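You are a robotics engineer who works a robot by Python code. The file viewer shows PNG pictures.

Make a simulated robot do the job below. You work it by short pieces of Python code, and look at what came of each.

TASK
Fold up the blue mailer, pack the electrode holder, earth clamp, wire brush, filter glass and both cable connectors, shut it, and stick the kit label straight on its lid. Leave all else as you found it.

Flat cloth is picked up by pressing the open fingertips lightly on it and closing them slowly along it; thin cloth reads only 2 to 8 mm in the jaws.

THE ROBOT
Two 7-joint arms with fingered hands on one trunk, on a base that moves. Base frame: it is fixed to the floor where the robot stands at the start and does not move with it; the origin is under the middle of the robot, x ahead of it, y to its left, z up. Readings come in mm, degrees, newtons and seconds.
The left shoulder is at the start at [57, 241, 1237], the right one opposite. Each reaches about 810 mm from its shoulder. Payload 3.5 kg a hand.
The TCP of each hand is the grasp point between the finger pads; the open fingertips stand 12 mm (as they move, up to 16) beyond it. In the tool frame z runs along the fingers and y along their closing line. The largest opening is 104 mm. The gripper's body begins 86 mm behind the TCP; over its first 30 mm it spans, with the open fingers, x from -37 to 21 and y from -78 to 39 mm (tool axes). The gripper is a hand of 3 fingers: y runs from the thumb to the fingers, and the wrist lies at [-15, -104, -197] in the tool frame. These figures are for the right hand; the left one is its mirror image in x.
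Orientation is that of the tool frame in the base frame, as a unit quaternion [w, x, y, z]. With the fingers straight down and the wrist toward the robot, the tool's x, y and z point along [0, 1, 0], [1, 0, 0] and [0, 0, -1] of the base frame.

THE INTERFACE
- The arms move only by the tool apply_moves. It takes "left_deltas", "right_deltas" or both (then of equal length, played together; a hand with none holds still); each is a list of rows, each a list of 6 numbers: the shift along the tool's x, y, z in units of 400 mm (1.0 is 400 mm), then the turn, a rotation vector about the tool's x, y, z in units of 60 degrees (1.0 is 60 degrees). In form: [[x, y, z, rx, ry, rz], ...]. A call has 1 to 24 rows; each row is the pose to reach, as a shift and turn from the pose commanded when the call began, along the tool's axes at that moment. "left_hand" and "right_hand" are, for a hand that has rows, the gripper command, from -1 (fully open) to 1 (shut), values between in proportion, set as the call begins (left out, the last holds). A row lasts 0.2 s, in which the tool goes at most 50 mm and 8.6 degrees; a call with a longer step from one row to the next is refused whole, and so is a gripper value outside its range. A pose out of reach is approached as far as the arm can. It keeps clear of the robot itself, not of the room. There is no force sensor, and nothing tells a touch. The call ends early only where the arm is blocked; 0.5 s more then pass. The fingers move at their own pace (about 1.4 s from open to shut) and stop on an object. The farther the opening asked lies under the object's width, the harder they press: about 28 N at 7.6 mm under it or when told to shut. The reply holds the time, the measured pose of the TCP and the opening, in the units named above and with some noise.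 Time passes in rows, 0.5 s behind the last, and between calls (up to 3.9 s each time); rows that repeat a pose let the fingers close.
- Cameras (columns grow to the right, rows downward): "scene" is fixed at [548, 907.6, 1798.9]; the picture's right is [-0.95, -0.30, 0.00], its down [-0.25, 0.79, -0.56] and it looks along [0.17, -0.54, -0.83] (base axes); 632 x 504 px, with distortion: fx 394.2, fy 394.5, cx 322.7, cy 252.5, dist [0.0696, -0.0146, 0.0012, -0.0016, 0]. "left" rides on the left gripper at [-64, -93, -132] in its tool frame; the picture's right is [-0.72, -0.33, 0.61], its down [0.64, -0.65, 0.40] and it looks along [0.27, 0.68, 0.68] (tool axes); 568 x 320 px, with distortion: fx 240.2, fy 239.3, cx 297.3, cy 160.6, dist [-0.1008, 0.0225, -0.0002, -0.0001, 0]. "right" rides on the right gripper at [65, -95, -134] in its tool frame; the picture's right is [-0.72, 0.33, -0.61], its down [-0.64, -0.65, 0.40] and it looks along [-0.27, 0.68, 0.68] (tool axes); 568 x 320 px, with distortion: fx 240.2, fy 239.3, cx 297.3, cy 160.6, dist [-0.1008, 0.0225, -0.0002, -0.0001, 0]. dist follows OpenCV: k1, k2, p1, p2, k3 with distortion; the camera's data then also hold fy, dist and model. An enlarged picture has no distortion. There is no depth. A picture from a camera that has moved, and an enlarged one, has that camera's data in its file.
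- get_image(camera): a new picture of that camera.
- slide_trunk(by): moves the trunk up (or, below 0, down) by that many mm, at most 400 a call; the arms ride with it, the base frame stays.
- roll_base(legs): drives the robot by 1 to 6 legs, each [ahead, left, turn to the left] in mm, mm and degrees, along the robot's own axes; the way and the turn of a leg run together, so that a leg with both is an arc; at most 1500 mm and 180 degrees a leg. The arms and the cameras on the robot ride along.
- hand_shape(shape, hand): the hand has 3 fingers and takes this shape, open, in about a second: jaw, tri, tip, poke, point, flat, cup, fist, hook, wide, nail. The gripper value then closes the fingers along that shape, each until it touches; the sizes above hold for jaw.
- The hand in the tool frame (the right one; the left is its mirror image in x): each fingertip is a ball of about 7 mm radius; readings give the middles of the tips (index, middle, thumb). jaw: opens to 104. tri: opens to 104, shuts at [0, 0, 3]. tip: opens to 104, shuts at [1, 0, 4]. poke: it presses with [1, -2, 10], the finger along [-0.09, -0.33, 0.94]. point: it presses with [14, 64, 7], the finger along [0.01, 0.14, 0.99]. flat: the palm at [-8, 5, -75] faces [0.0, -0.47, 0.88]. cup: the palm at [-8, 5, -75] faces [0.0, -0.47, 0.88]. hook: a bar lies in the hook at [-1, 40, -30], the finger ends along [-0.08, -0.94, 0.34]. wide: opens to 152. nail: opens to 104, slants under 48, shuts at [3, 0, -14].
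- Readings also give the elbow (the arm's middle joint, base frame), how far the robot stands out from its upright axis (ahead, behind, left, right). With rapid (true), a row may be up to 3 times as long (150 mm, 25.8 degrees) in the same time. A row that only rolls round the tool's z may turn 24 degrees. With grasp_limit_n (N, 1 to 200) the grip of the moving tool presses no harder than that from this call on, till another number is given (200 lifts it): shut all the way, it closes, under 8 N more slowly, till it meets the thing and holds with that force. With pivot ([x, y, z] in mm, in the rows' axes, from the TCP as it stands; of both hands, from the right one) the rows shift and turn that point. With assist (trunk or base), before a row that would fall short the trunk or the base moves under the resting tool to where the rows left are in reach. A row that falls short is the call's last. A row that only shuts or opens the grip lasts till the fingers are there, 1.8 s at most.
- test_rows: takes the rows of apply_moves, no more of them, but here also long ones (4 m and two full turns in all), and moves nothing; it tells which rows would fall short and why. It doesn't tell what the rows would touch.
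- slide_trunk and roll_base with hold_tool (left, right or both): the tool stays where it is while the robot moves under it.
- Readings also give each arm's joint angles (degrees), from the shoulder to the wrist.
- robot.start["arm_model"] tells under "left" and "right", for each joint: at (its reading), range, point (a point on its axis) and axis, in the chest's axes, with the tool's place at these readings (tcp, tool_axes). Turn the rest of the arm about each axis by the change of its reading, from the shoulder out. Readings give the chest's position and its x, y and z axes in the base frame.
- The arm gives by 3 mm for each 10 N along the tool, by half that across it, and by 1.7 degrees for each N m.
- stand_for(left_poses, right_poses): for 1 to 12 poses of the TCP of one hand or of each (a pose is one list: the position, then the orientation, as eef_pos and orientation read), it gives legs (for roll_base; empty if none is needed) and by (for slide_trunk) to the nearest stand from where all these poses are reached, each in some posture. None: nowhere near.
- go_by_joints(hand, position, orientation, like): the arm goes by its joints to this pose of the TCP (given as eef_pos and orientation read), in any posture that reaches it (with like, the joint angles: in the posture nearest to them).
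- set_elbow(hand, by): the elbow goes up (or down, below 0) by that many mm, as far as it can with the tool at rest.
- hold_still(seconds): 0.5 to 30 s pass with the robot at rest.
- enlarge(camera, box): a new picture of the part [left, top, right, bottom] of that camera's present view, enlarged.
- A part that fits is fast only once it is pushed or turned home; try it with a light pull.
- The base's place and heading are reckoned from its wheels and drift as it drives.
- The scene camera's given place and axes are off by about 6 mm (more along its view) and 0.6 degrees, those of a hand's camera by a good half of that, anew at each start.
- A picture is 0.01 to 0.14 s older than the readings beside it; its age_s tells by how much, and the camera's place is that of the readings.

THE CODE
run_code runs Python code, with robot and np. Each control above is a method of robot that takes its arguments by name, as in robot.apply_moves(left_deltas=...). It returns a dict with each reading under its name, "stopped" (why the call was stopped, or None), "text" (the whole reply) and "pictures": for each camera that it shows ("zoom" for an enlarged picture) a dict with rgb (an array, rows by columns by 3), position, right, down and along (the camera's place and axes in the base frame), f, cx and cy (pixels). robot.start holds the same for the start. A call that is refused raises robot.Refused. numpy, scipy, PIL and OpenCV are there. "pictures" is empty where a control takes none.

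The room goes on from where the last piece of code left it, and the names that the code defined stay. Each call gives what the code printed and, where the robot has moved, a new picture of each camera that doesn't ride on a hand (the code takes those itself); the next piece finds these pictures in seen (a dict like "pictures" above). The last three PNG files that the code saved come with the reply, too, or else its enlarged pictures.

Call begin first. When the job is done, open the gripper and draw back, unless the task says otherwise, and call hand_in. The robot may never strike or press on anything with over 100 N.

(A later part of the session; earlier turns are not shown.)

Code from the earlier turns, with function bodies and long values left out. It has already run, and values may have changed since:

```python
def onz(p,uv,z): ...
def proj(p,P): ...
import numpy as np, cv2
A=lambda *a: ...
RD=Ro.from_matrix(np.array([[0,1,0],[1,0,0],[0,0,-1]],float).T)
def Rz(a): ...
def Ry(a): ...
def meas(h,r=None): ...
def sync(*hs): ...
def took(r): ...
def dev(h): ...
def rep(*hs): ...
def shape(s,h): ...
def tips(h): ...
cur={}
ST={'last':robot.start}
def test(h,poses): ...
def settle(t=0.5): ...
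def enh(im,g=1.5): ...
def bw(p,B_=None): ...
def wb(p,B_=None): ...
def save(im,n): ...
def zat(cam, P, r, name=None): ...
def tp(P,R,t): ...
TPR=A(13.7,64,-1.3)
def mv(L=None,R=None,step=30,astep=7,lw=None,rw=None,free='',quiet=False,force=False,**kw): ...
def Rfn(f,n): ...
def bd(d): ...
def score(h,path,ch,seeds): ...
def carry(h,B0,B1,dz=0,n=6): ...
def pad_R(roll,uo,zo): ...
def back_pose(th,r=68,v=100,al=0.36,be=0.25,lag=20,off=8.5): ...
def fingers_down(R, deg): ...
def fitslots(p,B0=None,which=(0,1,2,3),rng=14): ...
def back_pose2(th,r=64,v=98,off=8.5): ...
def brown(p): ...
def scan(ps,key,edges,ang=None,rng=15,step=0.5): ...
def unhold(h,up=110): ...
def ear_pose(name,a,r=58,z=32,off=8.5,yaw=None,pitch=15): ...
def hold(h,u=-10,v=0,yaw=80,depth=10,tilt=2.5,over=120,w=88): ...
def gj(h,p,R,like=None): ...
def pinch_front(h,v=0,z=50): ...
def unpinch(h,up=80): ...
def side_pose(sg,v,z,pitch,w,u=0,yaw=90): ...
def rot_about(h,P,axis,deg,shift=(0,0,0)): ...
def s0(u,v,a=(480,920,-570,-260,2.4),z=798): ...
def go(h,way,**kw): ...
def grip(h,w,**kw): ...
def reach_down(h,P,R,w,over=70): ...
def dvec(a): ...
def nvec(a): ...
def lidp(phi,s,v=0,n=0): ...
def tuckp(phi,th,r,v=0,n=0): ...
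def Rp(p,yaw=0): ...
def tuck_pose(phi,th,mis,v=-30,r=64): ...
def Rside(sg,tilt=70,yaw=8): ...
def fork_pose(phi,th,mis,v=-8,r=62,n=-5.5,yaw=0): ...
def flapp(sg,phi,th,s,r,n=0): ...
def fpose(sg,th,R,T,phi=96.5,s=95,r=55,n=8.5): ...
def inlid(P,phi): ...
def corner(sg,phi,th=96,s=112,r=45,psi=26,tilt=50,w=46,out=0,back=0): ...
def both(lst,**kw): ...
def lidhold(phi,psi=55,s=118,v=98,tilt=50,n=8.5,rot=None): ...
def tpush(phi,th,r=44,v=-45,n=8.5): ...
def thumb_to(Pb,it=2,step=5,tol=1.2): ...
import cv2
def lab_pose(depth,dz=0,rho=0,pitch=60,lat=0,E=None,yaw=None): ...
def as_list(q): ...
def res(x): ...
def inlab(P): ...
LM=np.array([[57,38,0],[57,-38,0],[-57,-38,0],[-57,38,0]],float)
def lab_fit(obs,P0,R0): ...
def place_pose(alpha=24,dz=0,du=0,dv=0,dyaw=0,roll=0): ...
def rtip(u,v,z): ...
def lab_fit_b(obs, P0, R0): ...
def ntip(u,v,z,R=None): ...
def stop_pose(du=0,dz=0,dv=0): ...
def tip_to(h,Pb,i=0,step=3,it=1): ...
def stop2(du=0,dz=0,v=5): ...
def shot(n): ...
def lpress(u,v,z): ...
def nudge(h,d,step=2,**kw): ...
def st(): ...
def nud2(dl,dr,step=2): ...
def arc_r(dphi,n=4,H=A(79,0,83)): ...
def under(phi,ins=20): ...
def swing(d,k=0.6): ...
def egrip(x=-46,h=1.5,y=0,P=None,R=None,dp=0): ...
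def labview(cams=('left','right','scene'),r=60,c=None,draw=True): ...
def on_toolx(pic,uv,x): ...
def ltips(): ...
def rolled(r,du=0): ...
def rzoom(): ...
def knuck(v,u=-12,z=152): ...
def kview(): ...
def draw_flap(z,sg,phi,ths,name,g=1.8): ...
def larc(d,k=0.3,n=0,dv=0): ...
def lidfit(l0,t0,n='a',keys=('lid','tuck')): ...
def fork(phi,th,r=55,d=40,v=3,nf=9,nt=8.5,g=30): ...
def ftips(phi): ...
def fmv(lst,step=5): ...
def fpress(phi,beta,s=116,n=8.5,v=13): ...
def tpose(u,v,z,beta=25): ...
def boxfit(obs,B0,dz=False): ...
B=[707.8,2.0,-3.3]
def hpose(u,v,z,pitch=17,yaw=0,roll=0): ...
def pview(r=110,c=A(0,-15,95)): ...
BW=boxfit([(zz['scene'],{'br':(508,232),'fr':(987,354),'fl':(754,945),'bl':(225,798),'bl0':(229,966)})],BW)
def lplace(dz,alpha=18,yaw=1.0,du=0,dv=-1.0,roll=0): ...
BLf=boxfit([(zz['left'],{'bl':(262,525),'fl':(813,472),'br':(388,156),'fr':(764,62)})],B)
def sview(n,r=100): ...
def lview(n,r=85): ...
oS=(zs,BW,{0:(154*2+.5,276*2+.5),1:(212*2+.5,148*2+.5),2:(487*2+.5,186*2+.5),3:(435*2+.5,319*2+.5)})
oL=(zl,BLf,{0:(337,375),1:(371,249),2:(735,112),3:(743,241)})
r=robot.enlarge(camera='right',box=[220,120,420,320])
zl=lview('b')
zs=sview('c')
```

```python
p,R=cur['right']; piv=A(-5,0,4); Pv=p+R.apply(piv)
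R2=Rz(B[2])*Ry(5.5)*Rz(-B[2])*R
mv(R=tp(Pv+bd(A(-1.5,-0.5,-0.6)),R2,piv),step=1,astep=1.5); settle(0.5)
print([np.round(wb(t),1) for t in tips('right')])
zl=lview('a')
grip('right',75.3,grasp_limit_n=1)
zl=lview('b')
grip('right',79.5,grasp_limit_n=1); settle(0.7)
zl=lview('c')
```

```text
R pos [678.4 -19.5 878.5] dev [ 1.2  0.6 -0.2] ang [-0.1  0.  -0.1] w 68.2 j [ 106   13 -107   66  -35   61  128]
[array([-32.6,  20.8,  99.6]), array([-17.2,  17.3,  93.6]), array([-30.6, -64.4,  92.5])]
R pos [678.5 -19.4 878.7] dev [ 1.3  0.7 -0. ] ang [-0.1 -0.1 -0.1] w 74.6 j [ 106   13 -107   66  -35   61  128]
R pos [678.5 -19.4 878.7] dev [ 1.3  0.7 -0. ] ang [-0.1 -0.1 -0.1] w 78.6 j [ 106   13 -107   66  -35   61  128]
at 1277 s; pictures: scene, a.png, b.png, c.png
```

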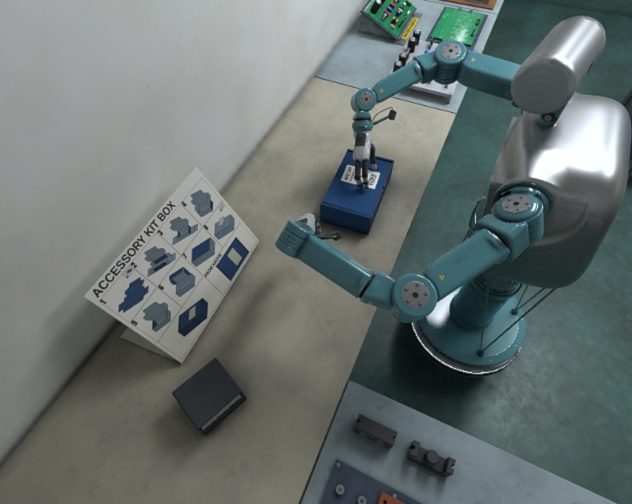

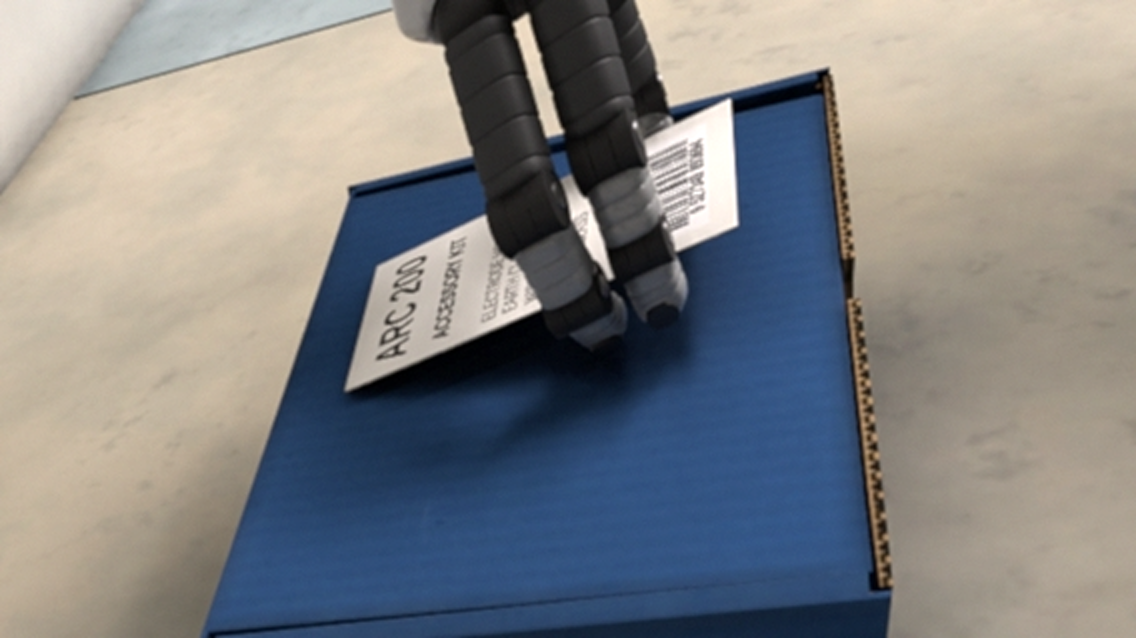

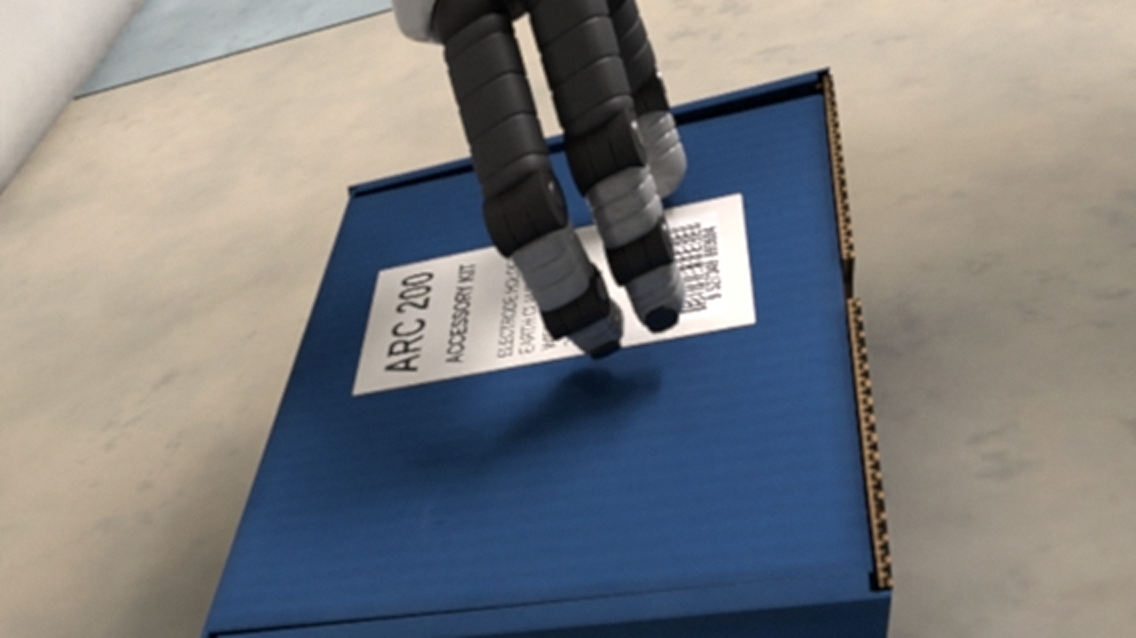

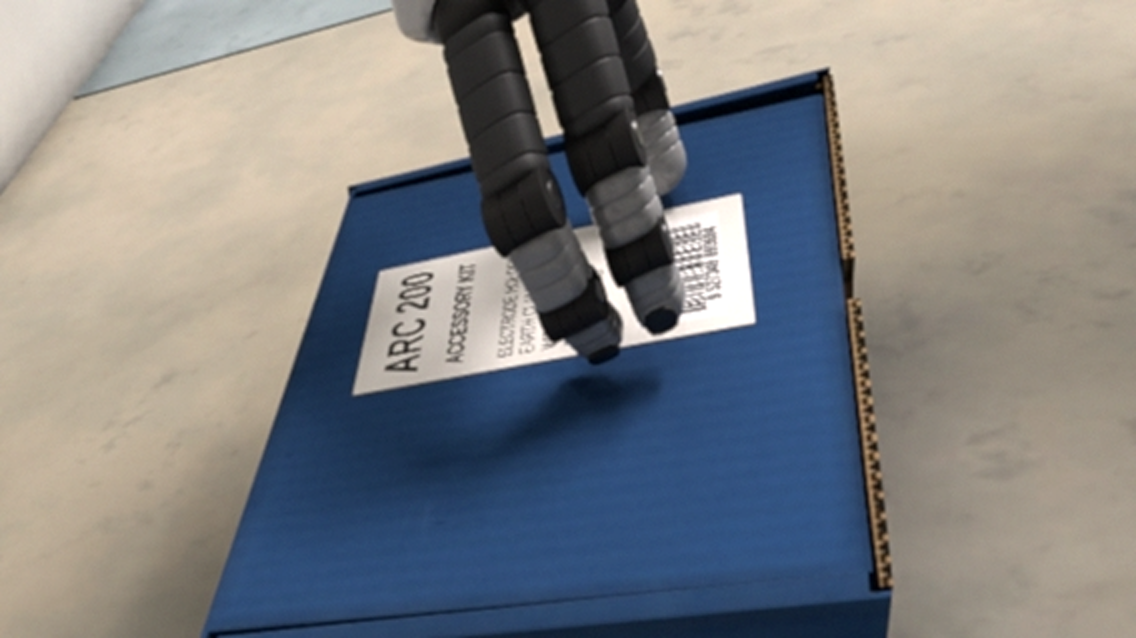

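```python
nudge('right',(0,0,15),step=4)
sync('right')
mv(R=[(bw(A(-50,-60,170)),Rz(B[2])*Rz(90)*RD),(bw(A(-60,-200,190)),Rz(B[2])*Rz(90)*RD)],step=20,grasp_limit_n=200)
zs=zat('scene',bw(A(0,0,84),BW),135); save(cv2.resize(np.array(enh(zs['rgb'],1.3)),None,fx=2,fy=2,interpolation=cv2.INTER_CUBIC),'a')
zl=zat('left',bw(A(0,0,84)),125); save(cv2.resize(np.array(enh(zl['rgb'],1.4)),None,fx=2,fy=2,interpolation=cv2.INTER_CUBIC),'b')
```

```text
right tips [array([-35.4,  23.5, 114.8])] dev [-1.2  0.8 -0.1]
R pos [ 638.6 -193.   970.4] dev [2.2 1.2 0.4] ang [ 0.2  0.1 -0. ] w 78.7 j [ 126   47 -110   99  -45   61  125]
at 1281 s; pictures: scene, a.png, b.png
```

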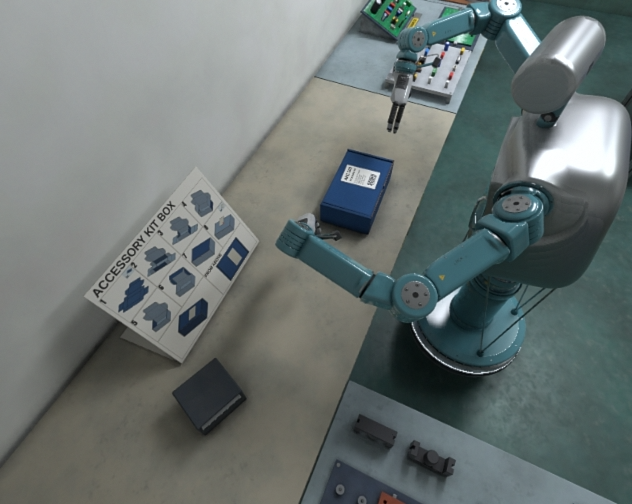

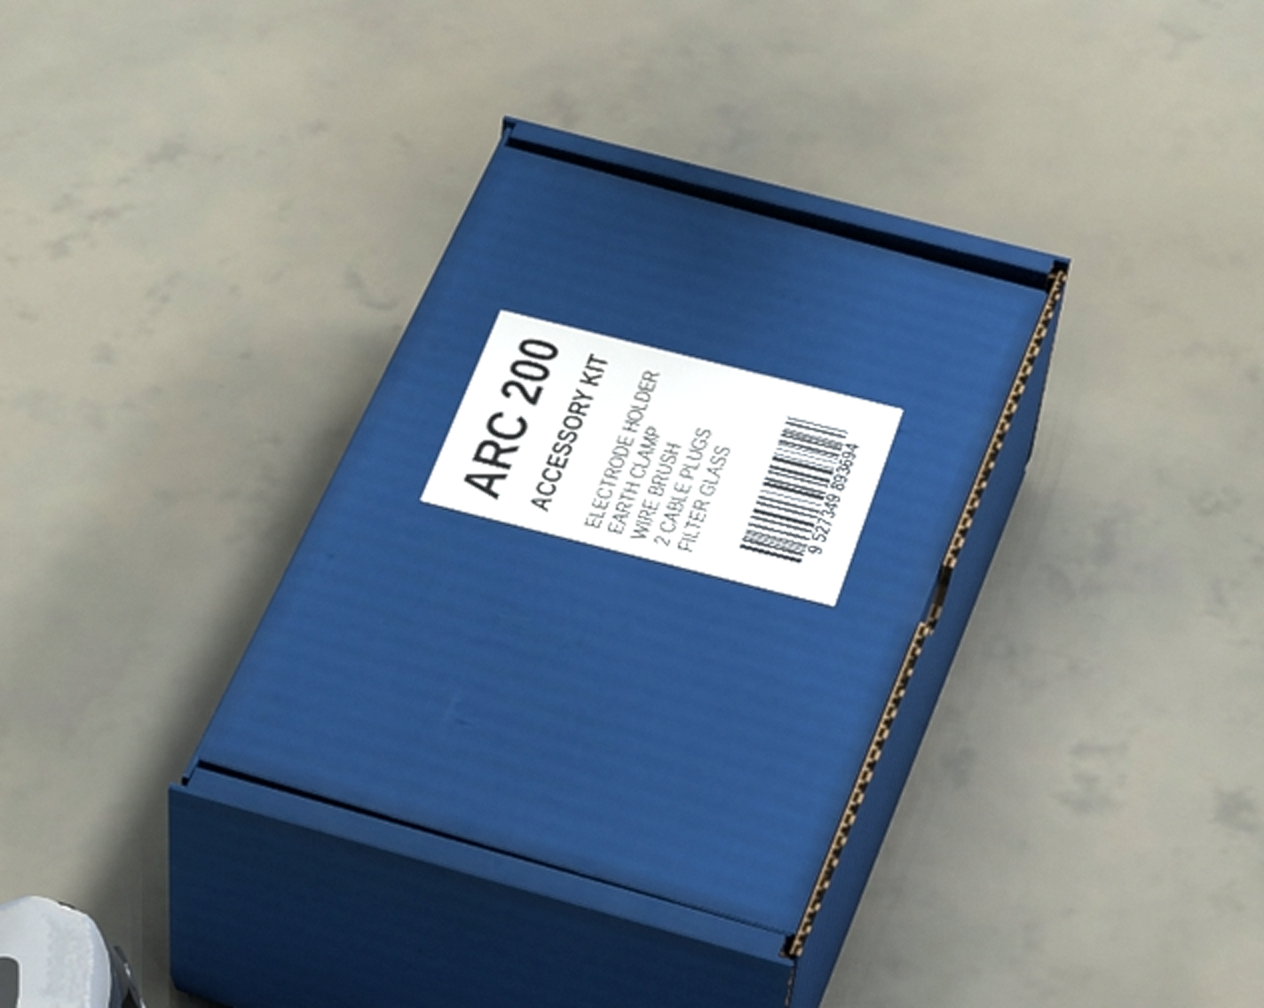

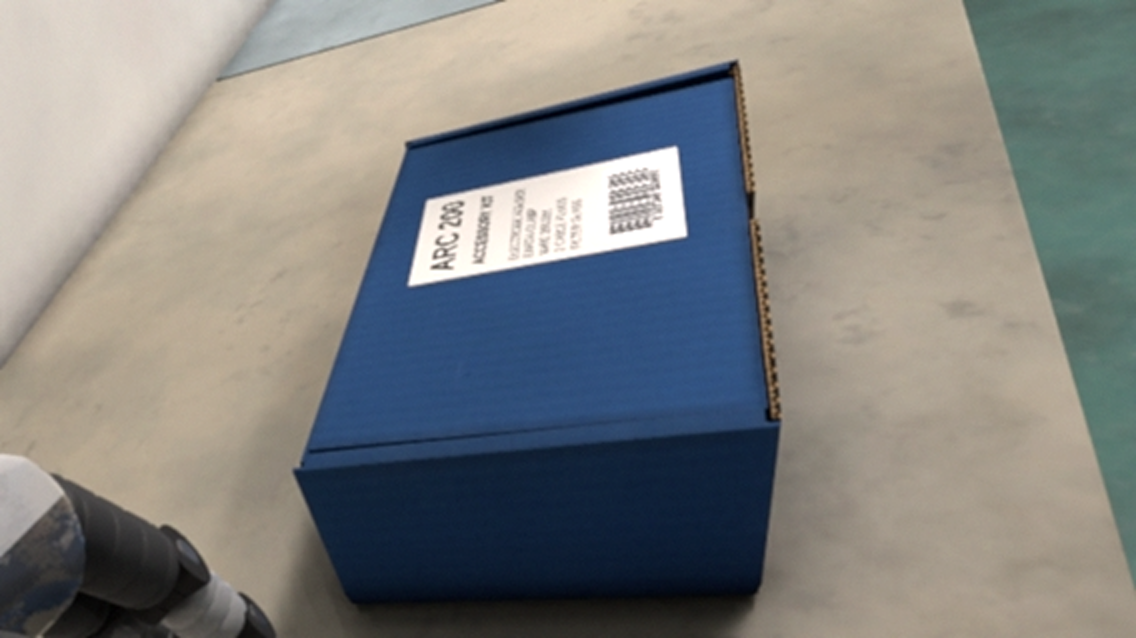

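```python
def labmeasure(z,Bf,thr=170):
    g=z['rgb'].min(2).astype(np.float32); 
    lidq=proj(z,[bw(A(a,b,83),Bf) for a,b in ((75,110),(75,-110),(-72,-110),(-72,110))])
    m=np.zeros(g.shape,np.uint8); cv2.fillPoly(m,[lidq.astype(np.int32)],1)
    up=4; gg=cv2.resize(g*m,None,fx=up,fy=up,interpolation=cv2.INTER_LINEAR)
    t=(np.percentile(g[m>0],92)+np.percentile(g[m>0],20))/2
    c=max(cv2.findContours((gg>t).astype(np.uint8),cv2.RETR_EXTERNAL,cv2.CHAIN_APPROX_NONE)[0],key=cv2.contourArea)[:,0,:]
    uv=(c+.5)/up-.5
    W=np.array([wb(p,Bf) for p in onz(z,uv,780+82.5)])[:,:2].astype(np.float32)
    (cx,cy),(w,h),a=cv2.minAreaRect(W); a=(a+45)%90-45
    print('centre',round(cx,1),round(cy,1),'size',round(w,1),round(h,1),'yaw',round(a,2))
BW=boxfit([(zs,{'br':(504,116),'fr':(1071,261),'fl':(794,960),'bl':(168,785),'bl0':(173,986)})],BW)
BLf=boxfit([(zl,{'bl':(293,470),'fl':(781,422),'br':(405,142),'fr':(738,60),'bl0':(353,603),'fl0':(760,593)})],B)
labmeasure(zs,BW); labmeasure(zl,BLf)
```

```text
[712.5   6.8  -2.9   0. ] [ 1.8 -2.8 -0.2 -4.5 -1.4  3.5  1.8 -0.  -1.9  2.5]
[709.6   0.1  -3.4   0. ] [ 0.1 -1.9  1.1  0.1 -0.  -1.3 -0.8 -1.2 -3.1  1.   0.8  0.9]
centre 0.3 -22.3 size 116.1 76.7 yaw 1.14
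centre 0.8 -22.4 size 117.5 78.7 yaw 0.3
at 1281 s; pictures: none, as the robot has not moved
```

```python
B=[708.3,1.3,-3.3]
Rh=Rz(B[2])*Rz(90)*RD
def rp(u,v,z): return (bw(A(u,v,z)),Rh)
mv(R=[rp(-20,-80,150),rp(0,-21,115)],step=20,rw=0,grasp_limit_n=15)
mv(R=rp(0,-21,98),step=5); settle(0.4)
z0=dev('right')[0][2]; print([np.round(wb(t),1) for t in tips('right')])
for z in (95,93,91,89.5,88):
    mv(R=rp(0,-21,z),step=1.5,quiet=True); d=dev('right')[0]; print(z,np.round(d,1),round(wb(meas('right')[0])[2],1))
    if d[2]>3.8: break
settle(1.0)
zs=sview('a',120); lview('b')
```

```text
R pos [705.3 -19.  892.3] dev [-1.8  0.7 -2.7] ang [ 0.   0.2 -0. ] w 5.6 j [ 114   14 -110   77  -47   48  130]
R pos [707.4 -20.9 877.2] dev [ 0.3 -1.2 -0.8] ang [ 0.   0.2 -0. ] w 0.1 j [ 112   14 -111   76  -47   47  129]
Traceback (most recent call last):
  File "code295", line 5, in <module>
    mv(R=rp(0,-21,98),step=5); settle(0.4)
                               ~~~~~~^^^^^
  File "code9", line 2, in settle
    took(robot.hold_still(seconds=t))
         ~~~~~~~~~~~~~~~~^^^^^^^^^^^
Refused: 0.4 is not a number from 0.5 to 30
at 1285 s; pictures: scene
```

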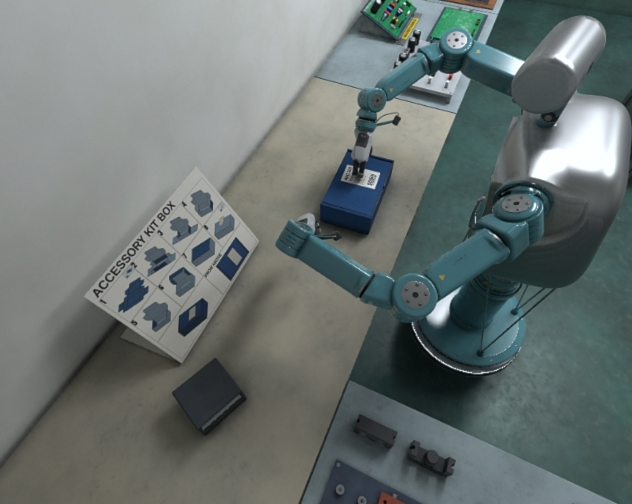

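```python
print([np.round(wb(t),1) for t in tips('right')])
for z in (95,93,91,89.5,88):
    mv(R=rp(0,-21,z),step=1.5,quiet=True); d=dev('right')[0]; print(z,np.round(d,1),round(wb(meas('right')[0])[2],1))
    if d[2]>3.5: break
settle(1.0)
zs=sview('a',120); zl=lview('b')
```

```text
[array([ -2. , -18.8,  93.3]), array([ 10. , -21.5,  94.2]), array([  1.9, -27.2,  95.1])]
95 [ 1.1  1.3 -0.2] 94.8
93 [ 0.6  0.8 -0.1] 92.9
91 [0.6 0.7 1.9] 92.9
89.5 [0.6 0.8 3.3] 92.8
88 [0.6 0.8 4.8] 92.8
at 1289 s; pictures: scene, a.png, b.png
```

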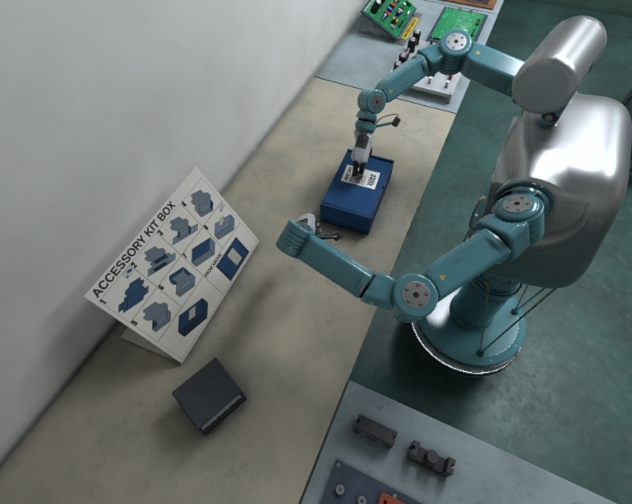

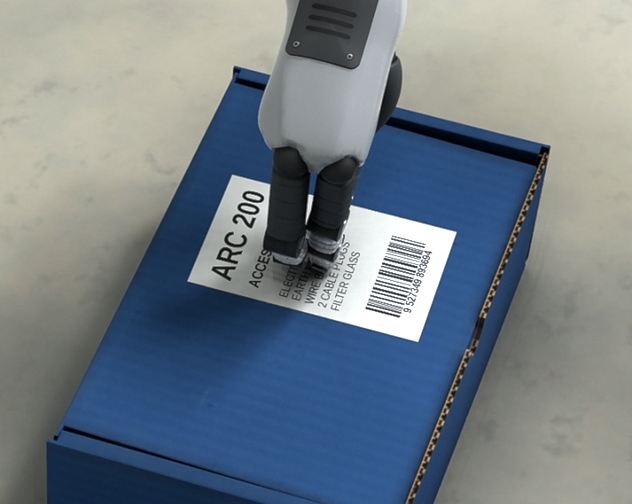

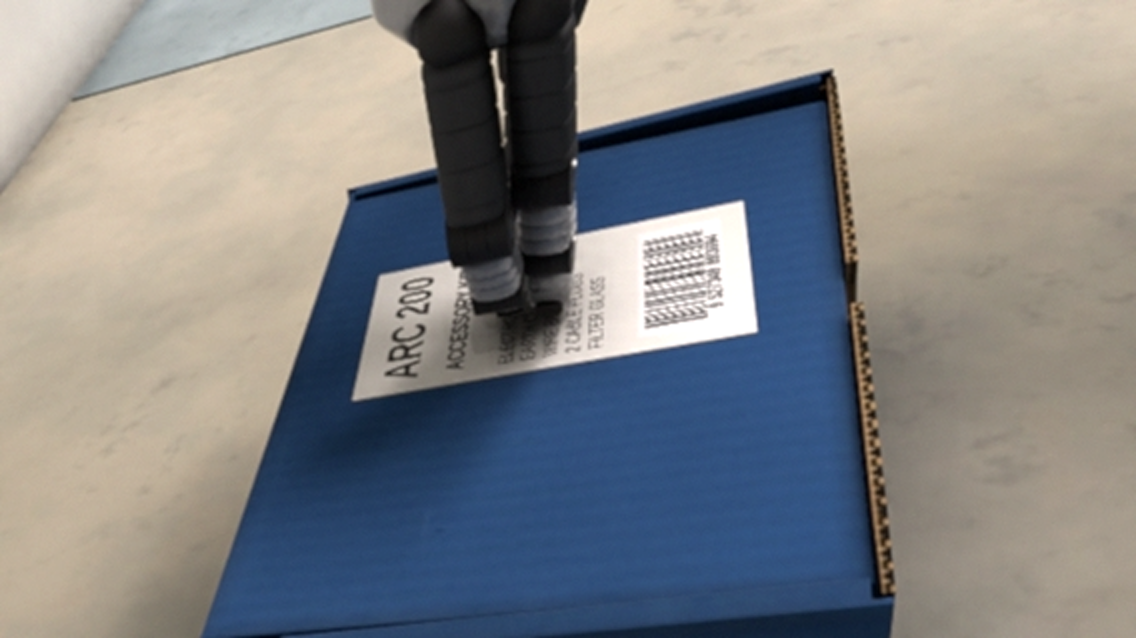

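```python
def zc(u): return 92.8+u*0.031
mv(R=rp(0,-21,100),step=3,quiet=True)
for u,v in ((38,-21),(38,3),(38,-45),(-2,-45),(-43,-45),(-43,-21),(-43,3),(-2,3),(18,-21),(-22,-21)):
    mv(R=[rp(u,v,100)],step=15,quiet=True)
    mv(R=[rp(u,v,zc(u)+1.5),rp(u,v,zc(u)-3.8)],step=2,quiet=True); settle(0.6)
    print(u,v,np.round(dev('right')[0],1),round(wb(meas('right')[0])[2],1))
    mv(R=[rp(u,v,100)],step=4,quiet=True)
mv(R=[rp(-22,-21,125),rp(-50,-150,170)],step=20)
zs=zat('scene',bw(A(0,0,84),BW),135); save(cv2.resize(np.array(enh(zs['rgb'],1.3)),None,fx=2,fy=2,interpolation=cv2.INTER_CUBIC),'a')
zl=zat('left',bw(A(0,0,84)),125); save(cv2.resize(np.array(enh(zl['rgb'],1.4)),None,fx=2,fy=2,interpolation=cv2.INTER_CUBIC),'b')
labmeasure(zs,BW); labmeasure(zl,BLf)
```

```text
38 -21 [1.1 0.1 5.1] 95.3
38 3 [0.1 0.2 5.3] 95.5
38 -45 [ 0.4 -0.1  3.6] 93.8
-2 -45 [ 1.6 -0.9  5.1] 94.0
-43 -45 [0.5 0.4 3.7] 91.4
-43 -21 [1.1 0.7 4.1] 91.8
-43 3 [ 1.3 -0.4  4.6] 92.3
-2 3 [2.2 0.1 4.8] 93.7
18 -21 [ 0.  -0.5  4.7] 94.3
-22 -21 [ 0.6 -1.5  5. ] 93.3
R pos [ 652.1 -146.2  950.5] dev [ 2.4 -0.6  0.5] ang [ 0.1  0.2 -0. ] w 0.1 j [ 124   39 -111   97  -46   55  128]
centre 0.2 -21.6 size 116.7 76.6 yaw 0.71
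centre 0.3 -18.8 size 78.0 117.8 yaw -0.5
at 1332 s; pictures: scene, a.png, b.png
```

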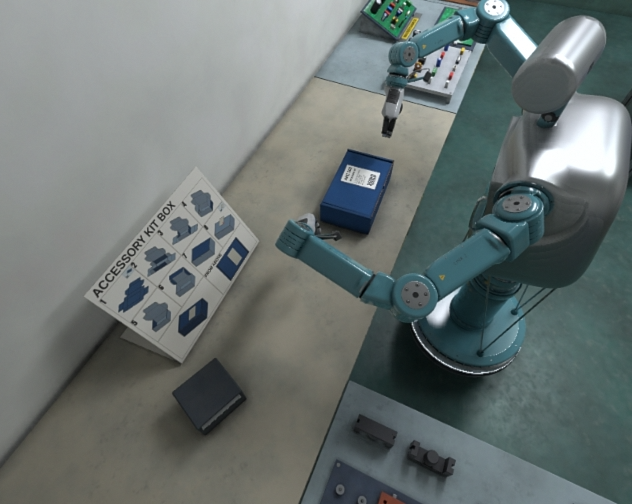

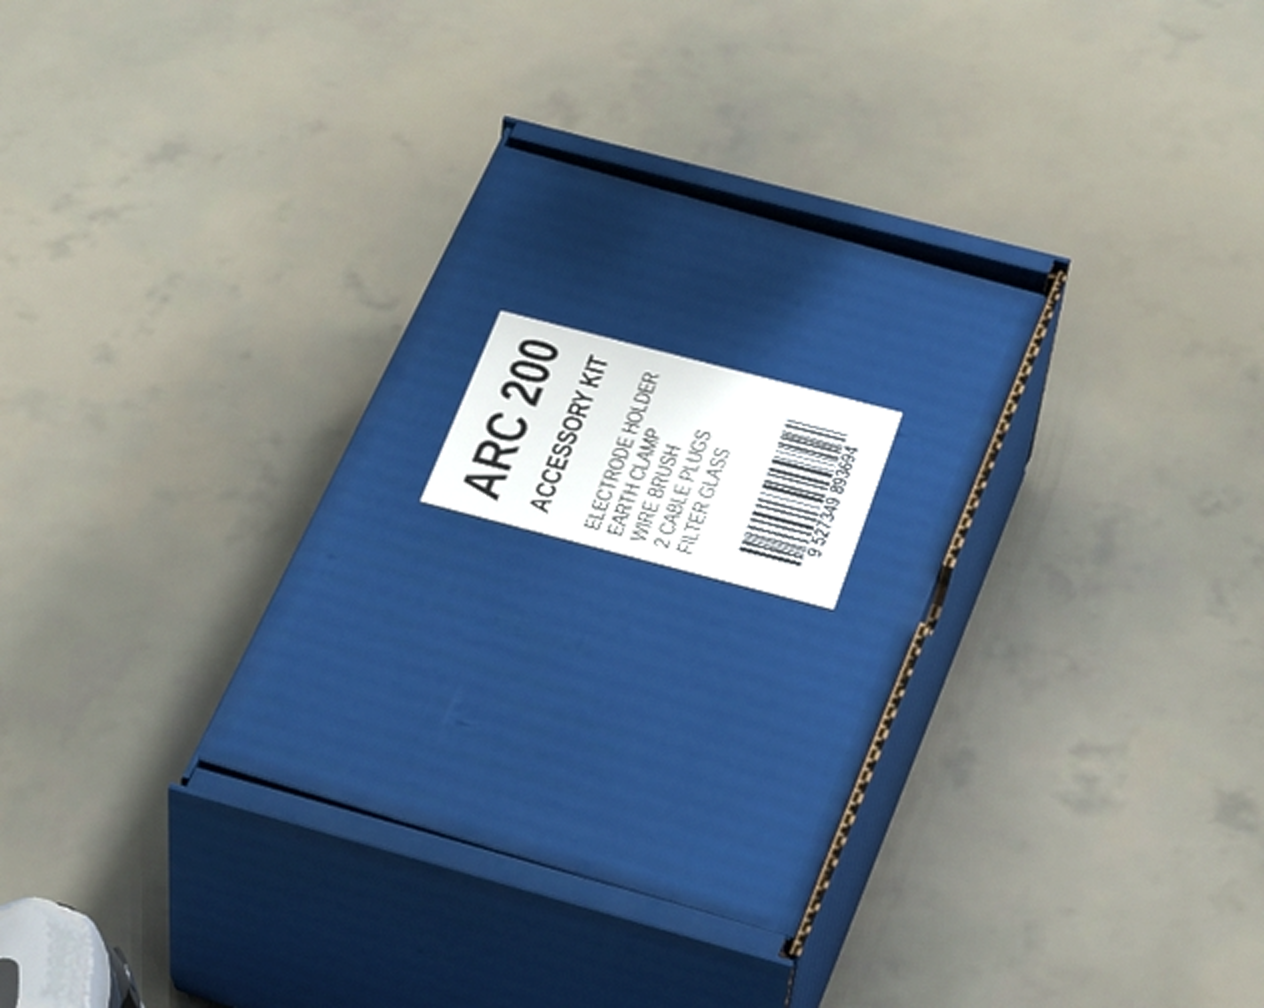

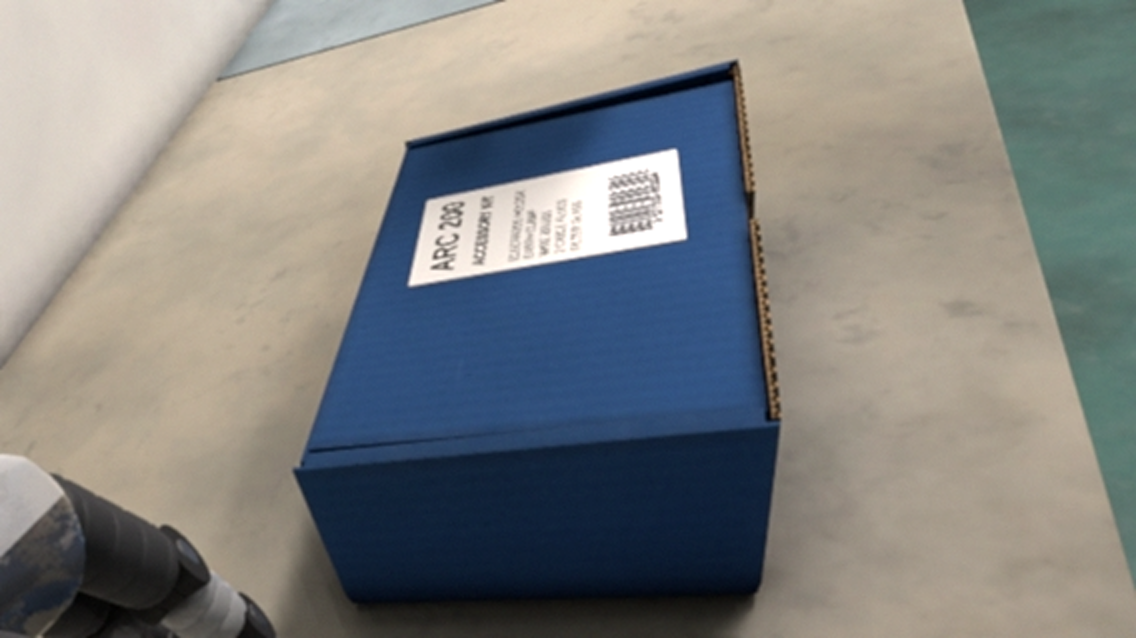

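```python
def sz(): return zat('scene',bw(A(0,0,84),BW),135)
before=sz()
shape('point','right'); sync('right')
RP=Rz(B[2])*Ry(-50)*Rz(90)*RD
def pp_(u,v,z): return tp(bw(A(u,v,z)),RP,TPR)
way=[pp_(-20,-60,150),pp_(0,-23,110)]
print(test('right',way+[pp_(0,-23,85)]))
mv(R=way,step=20)
mv(R=pp_(0,-23,94),step=4,quiet=True)
for z in (92,90.5,89,87.5,86.5):
    mv(R=pp_(0,-23,z),step=1.5,quiet=True); print(z,np.round(wb(tips('right')[0]),1),np.round(dev('right')[0],1))
    if dev('right')[0][2]>1.3 and z<90: break
zl=lview('b')
```

```text
every row is in reach
right fingertips at the last pose, as now bent (base frame): [[706.0, -22.0, 864.0], [675.0, -92.0, 917.0], [681.0, -51.0, 876.0]]
R pos [709.4 -85.5 900. ] dev [-3.7  0.6  0.3] ang [-0.   0.1 -0.1] w 96.1 j [  91   41  -90  121 -144   41  169]
92 [  1.3 -25.7  92. ] [ 0.5 -0.2  1.5]
90.5 [ -0.5 -25.1  89.1] [-1.3  0.5  0.1]
89 [  1.8 -24.9  90.6] [-0.3  0.2  1.8]
at 1340 s; pictures: scene, b.png
```

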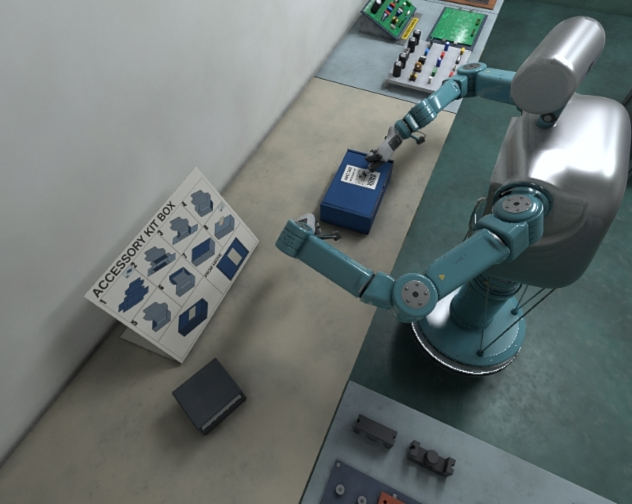

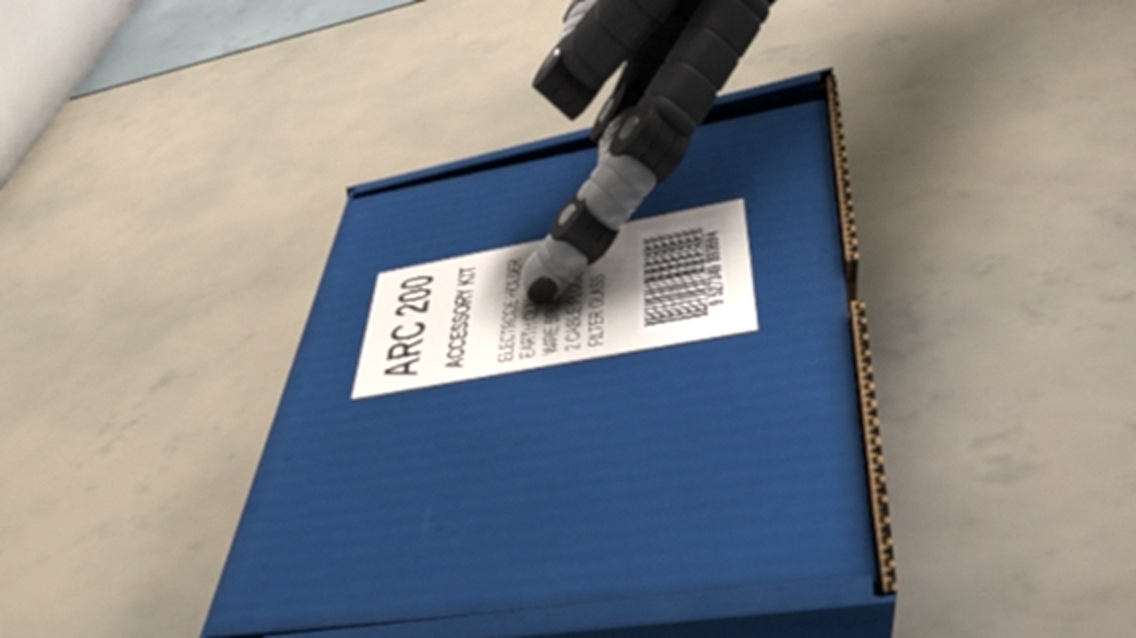

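```python
mv(R=pp_(0,-23,87.5),step=1,quiet=True); print(np.round(wb(tips('right')[0]),1),np.round(dev('right')[0],1))
mv(R=pp_(-4.5,-23,87.4),step=1,quiet=True); settle(0.6); print(np.round(wb(tips('right')[0]),1),np.round(dev('right')[0],1))
mv(R=pp_(-4.5,-23,105),step=4,quiet=True)
mv(R=[pp_(-30,-120,160)],step=20)
after=sz()
def corners(z):
    g=z['rgb'].astype(np.float32)
    return g
def shift(a,b,box):
    x0,y0,x1,y1=box; A_=cv2.cvtColor(a[y0:y1,x0:x1],cv2.COLOR_RGB2GRAY).astype(np.float32); B_=cv2.cvtColor(b[y0:y1,x0:x1],cv2.COLOR_RGB2GRAY).astype(np.float32)
    return np.round(cv2.phaseCorrelate(A_,B_,cv2.createHanningWindow(A_.shape[::-1],cv2.CV_32F))[0],2)
print('label px',shift(before['rgb'],after['rgb'],(200,140,460,315)),'box corner px',shift(before['rgb'],after['rgb'],(50,350,140,440)),shift(before['rgb'],after['rgb'],(350,430,440,500)))
labmeasure(before,BW); labmeasure(after,BW)
save(np.hstack([enh(before['rgb'],1.3),enh(after['rgb'],1.3)]),'a')
```

```text
[  1.5 -25.   90.2] [-0.6  0.1  2.8]
[ -4.7 -25.7  89. ] [-1.4 -1.1  1.1]
R pos [ 675.9 -182.4  949.3] dev [-1.6 -1.2 -0.4] ang [ 0.2  0.  -0. ] w 0.0 j [  75   60  -62  130 -119   45  141]
label px [-0.  0.] box corner px [-0.1  0.1] [-0.  0.]
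centre 0.2 -21.6 size 116.7 76.6 yaw 0.71
centre 0.3 -21.7 size 116.8 76.7 yaw 0.68
at 1345 s; pictures: scene, a.png
```

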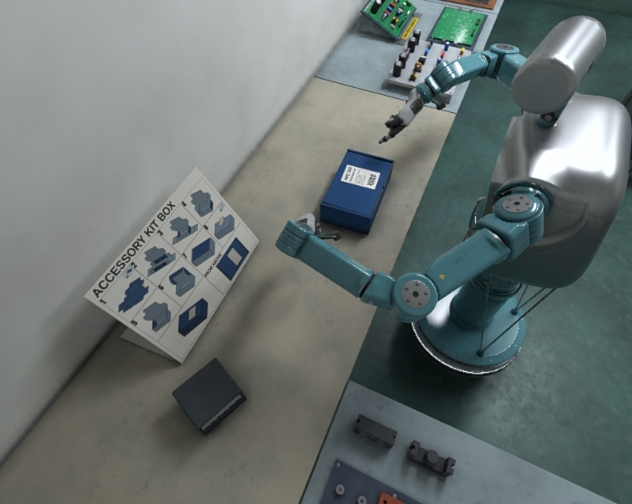

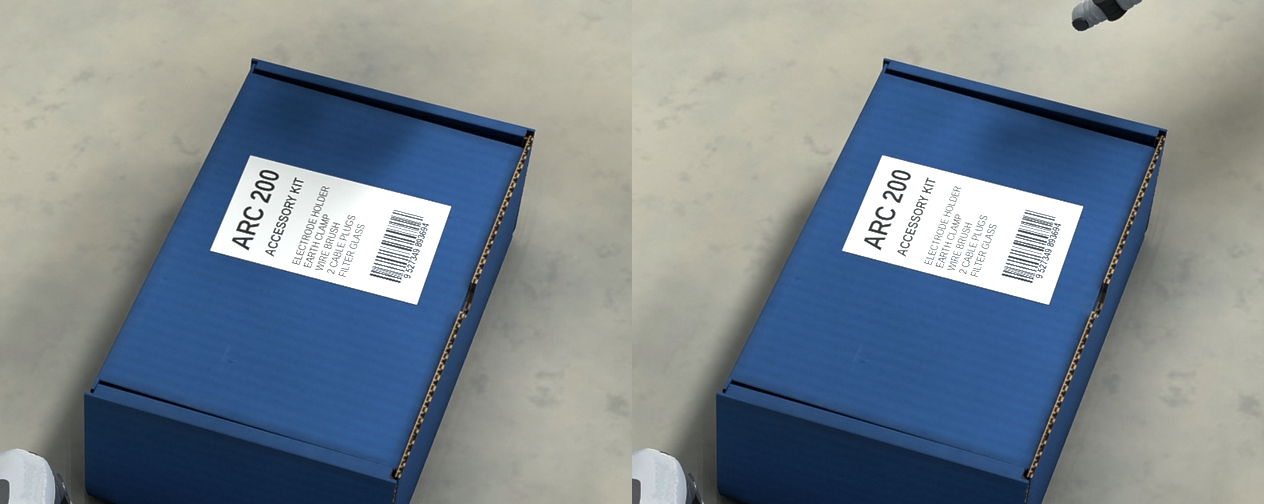

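```python
sync('left','right')
pl,Rl_=cur['left']; pr,Rr_=cur['right']
mv(L=(pl+A(-40,0,90),Rl_),R=(pr+A(10,-40,40),Rr_),step=20)
shape('jaw','right'); sync('left','right')
mv(lw=104,rw=104,grasp_limit_n=200)
r=robot.roll_base(legs=[[-190,0,0]]); took(r); sync('left','right'); print(r['stopped'])
settle(5); rep('left'); rep('right')
s=robot.get_image(camera='scene')['pictures']['scene']['rgb']; s0=robot.start['pictures']['scene']['rgb']
save(np.hstack([s0,s]),'a')
d=np.abs(cv2.GaussianBlur(s.astype(np.float32),(3,3),0)-cv2.GaussianBlur(s0.astype(np.float32),(3,3),0)).max(2); save(cv2.resize(np.clip(d*4,0,255).astype(np.uint8),None,fx=2,fy=2),'b')
zs=zat('scene',bw(A(0,0,60),BW),175); save(cv2.resize(np.array(enh(zs['rgb'],1.3)),None,fx=2,fy=2,interpolation=cv2.INTER_CUBIC),'c'); labmeasure(zs,BW)
```

```text
L pos [ 705.6  298.6 1004.3] dev [ 0.  -2.3 -0.1] ang [ 0.  -0.1  0. ] w 57.7 j [ 85  69 -51  86 117 -90 -23]
R pos [ 684.3 -221.1  989.1] dev [-1.6  1.3 -0.2] ang [0. 0. 0.] w 0.0 j [  80   64  -58  126 -103   46  130]
L pos [ 705.5  298.5 1004.4] dev [0. 0. 0.] ang [ 0.  0. -0.] w 104.0 j [ 85  68 -51  86 117 -90 -23]
R pos [ 684.2 -221.   988.9] dev [0.  0.  0.1] ang [0. 0. 0.] w 98.2 j [  80   64  -58  126 -103   46  130]
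None
L pos [ 520.9  327.6 1004.5] dev [ 0.   0.  -0.5] ang [0.1 0.1 0.1] w 104.1 j [ 85  68 -51  86 117 -90 -23]
R pos [ 504.2 -193.3  989.6] dev [-0.1  0.  -0.4] ang [0. 0. 0.] w 98.2 j [  80   64  -58  126 -103   46  130]
centre 0.4 -21.8 size 116.9 76.9 yaw 0.67
at 1356 s; pictures: scene, a.png, b.png, c.png
```

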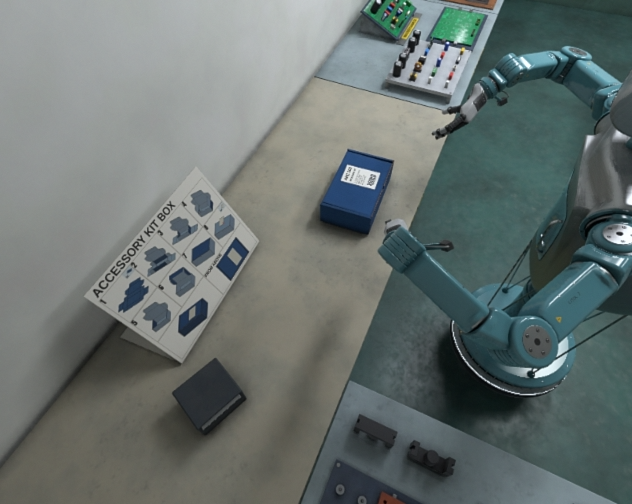

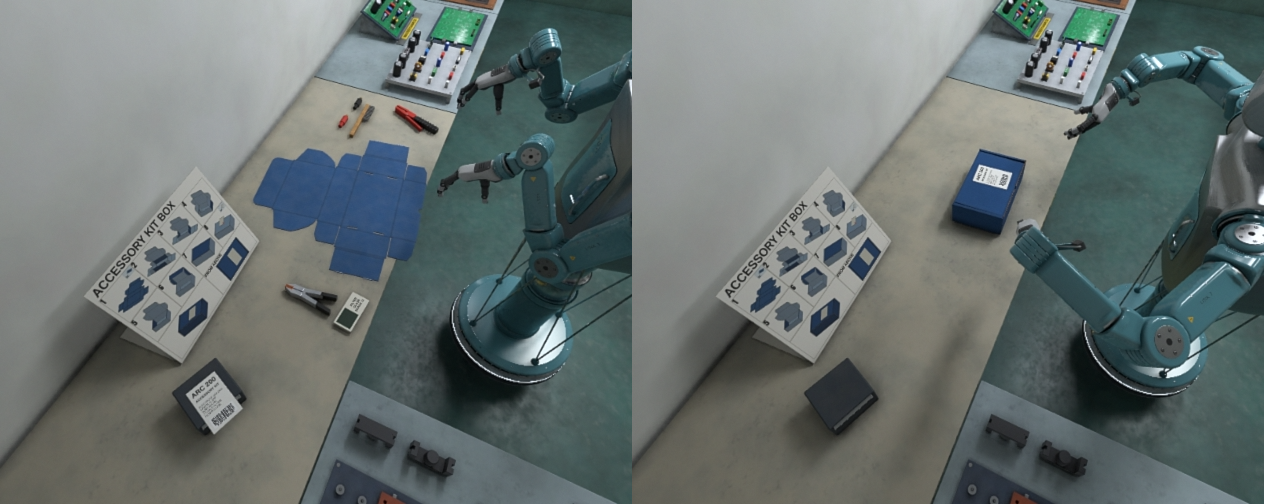

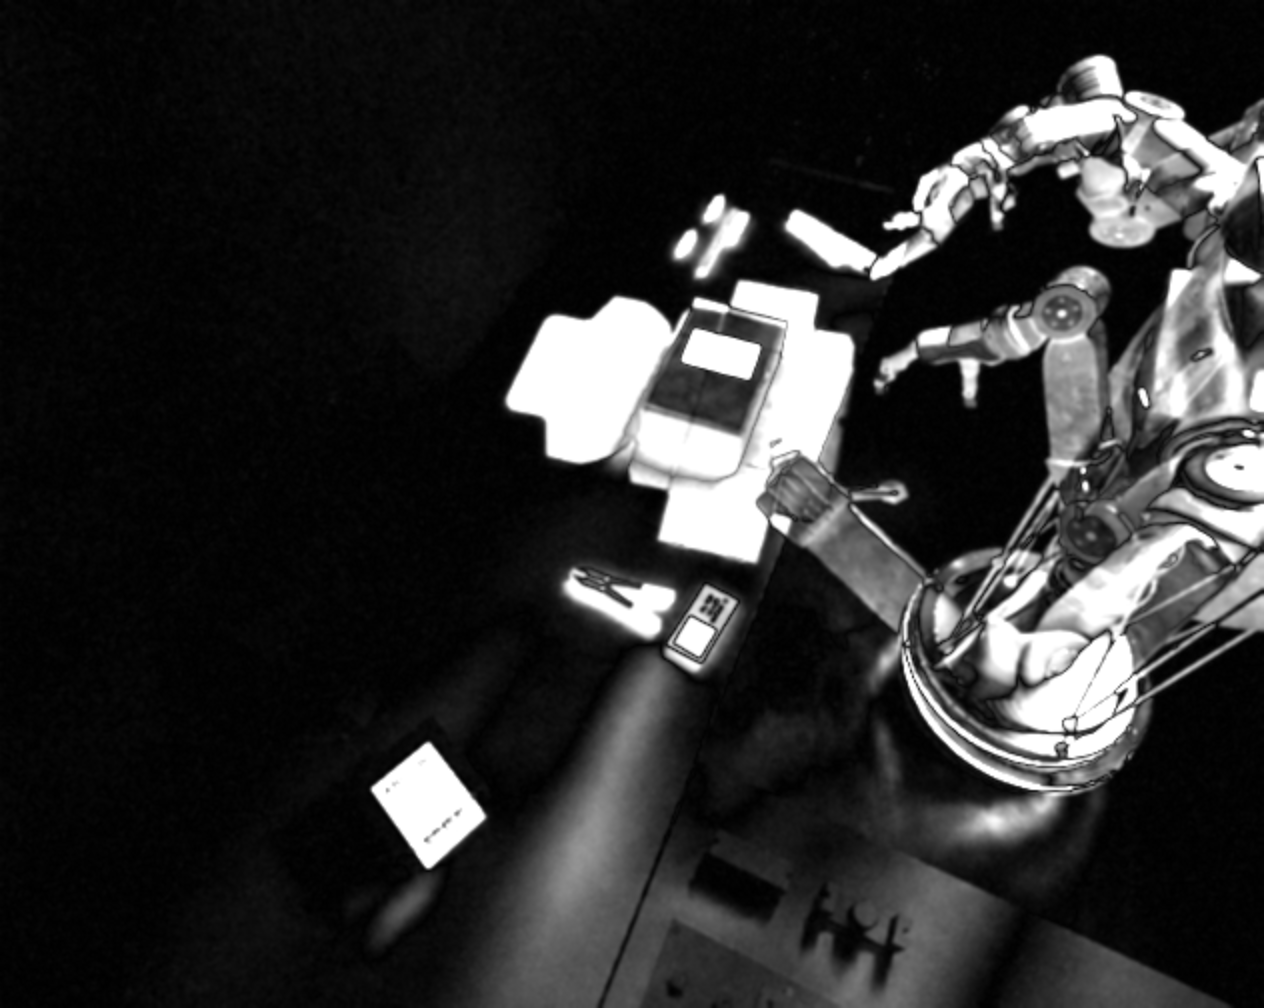

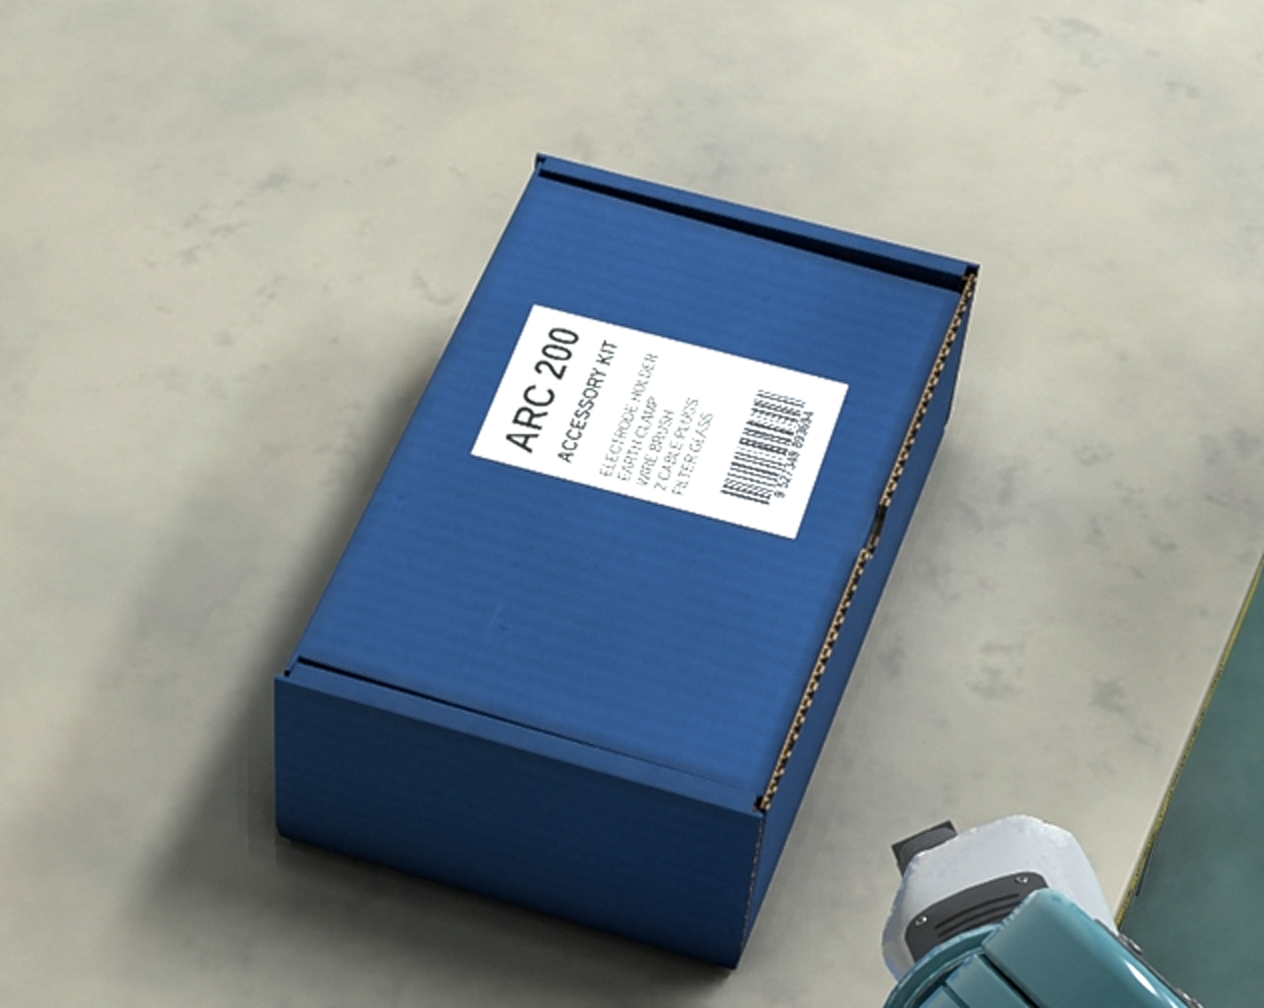

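Request:
hand_in()

```text
Handed in.
```

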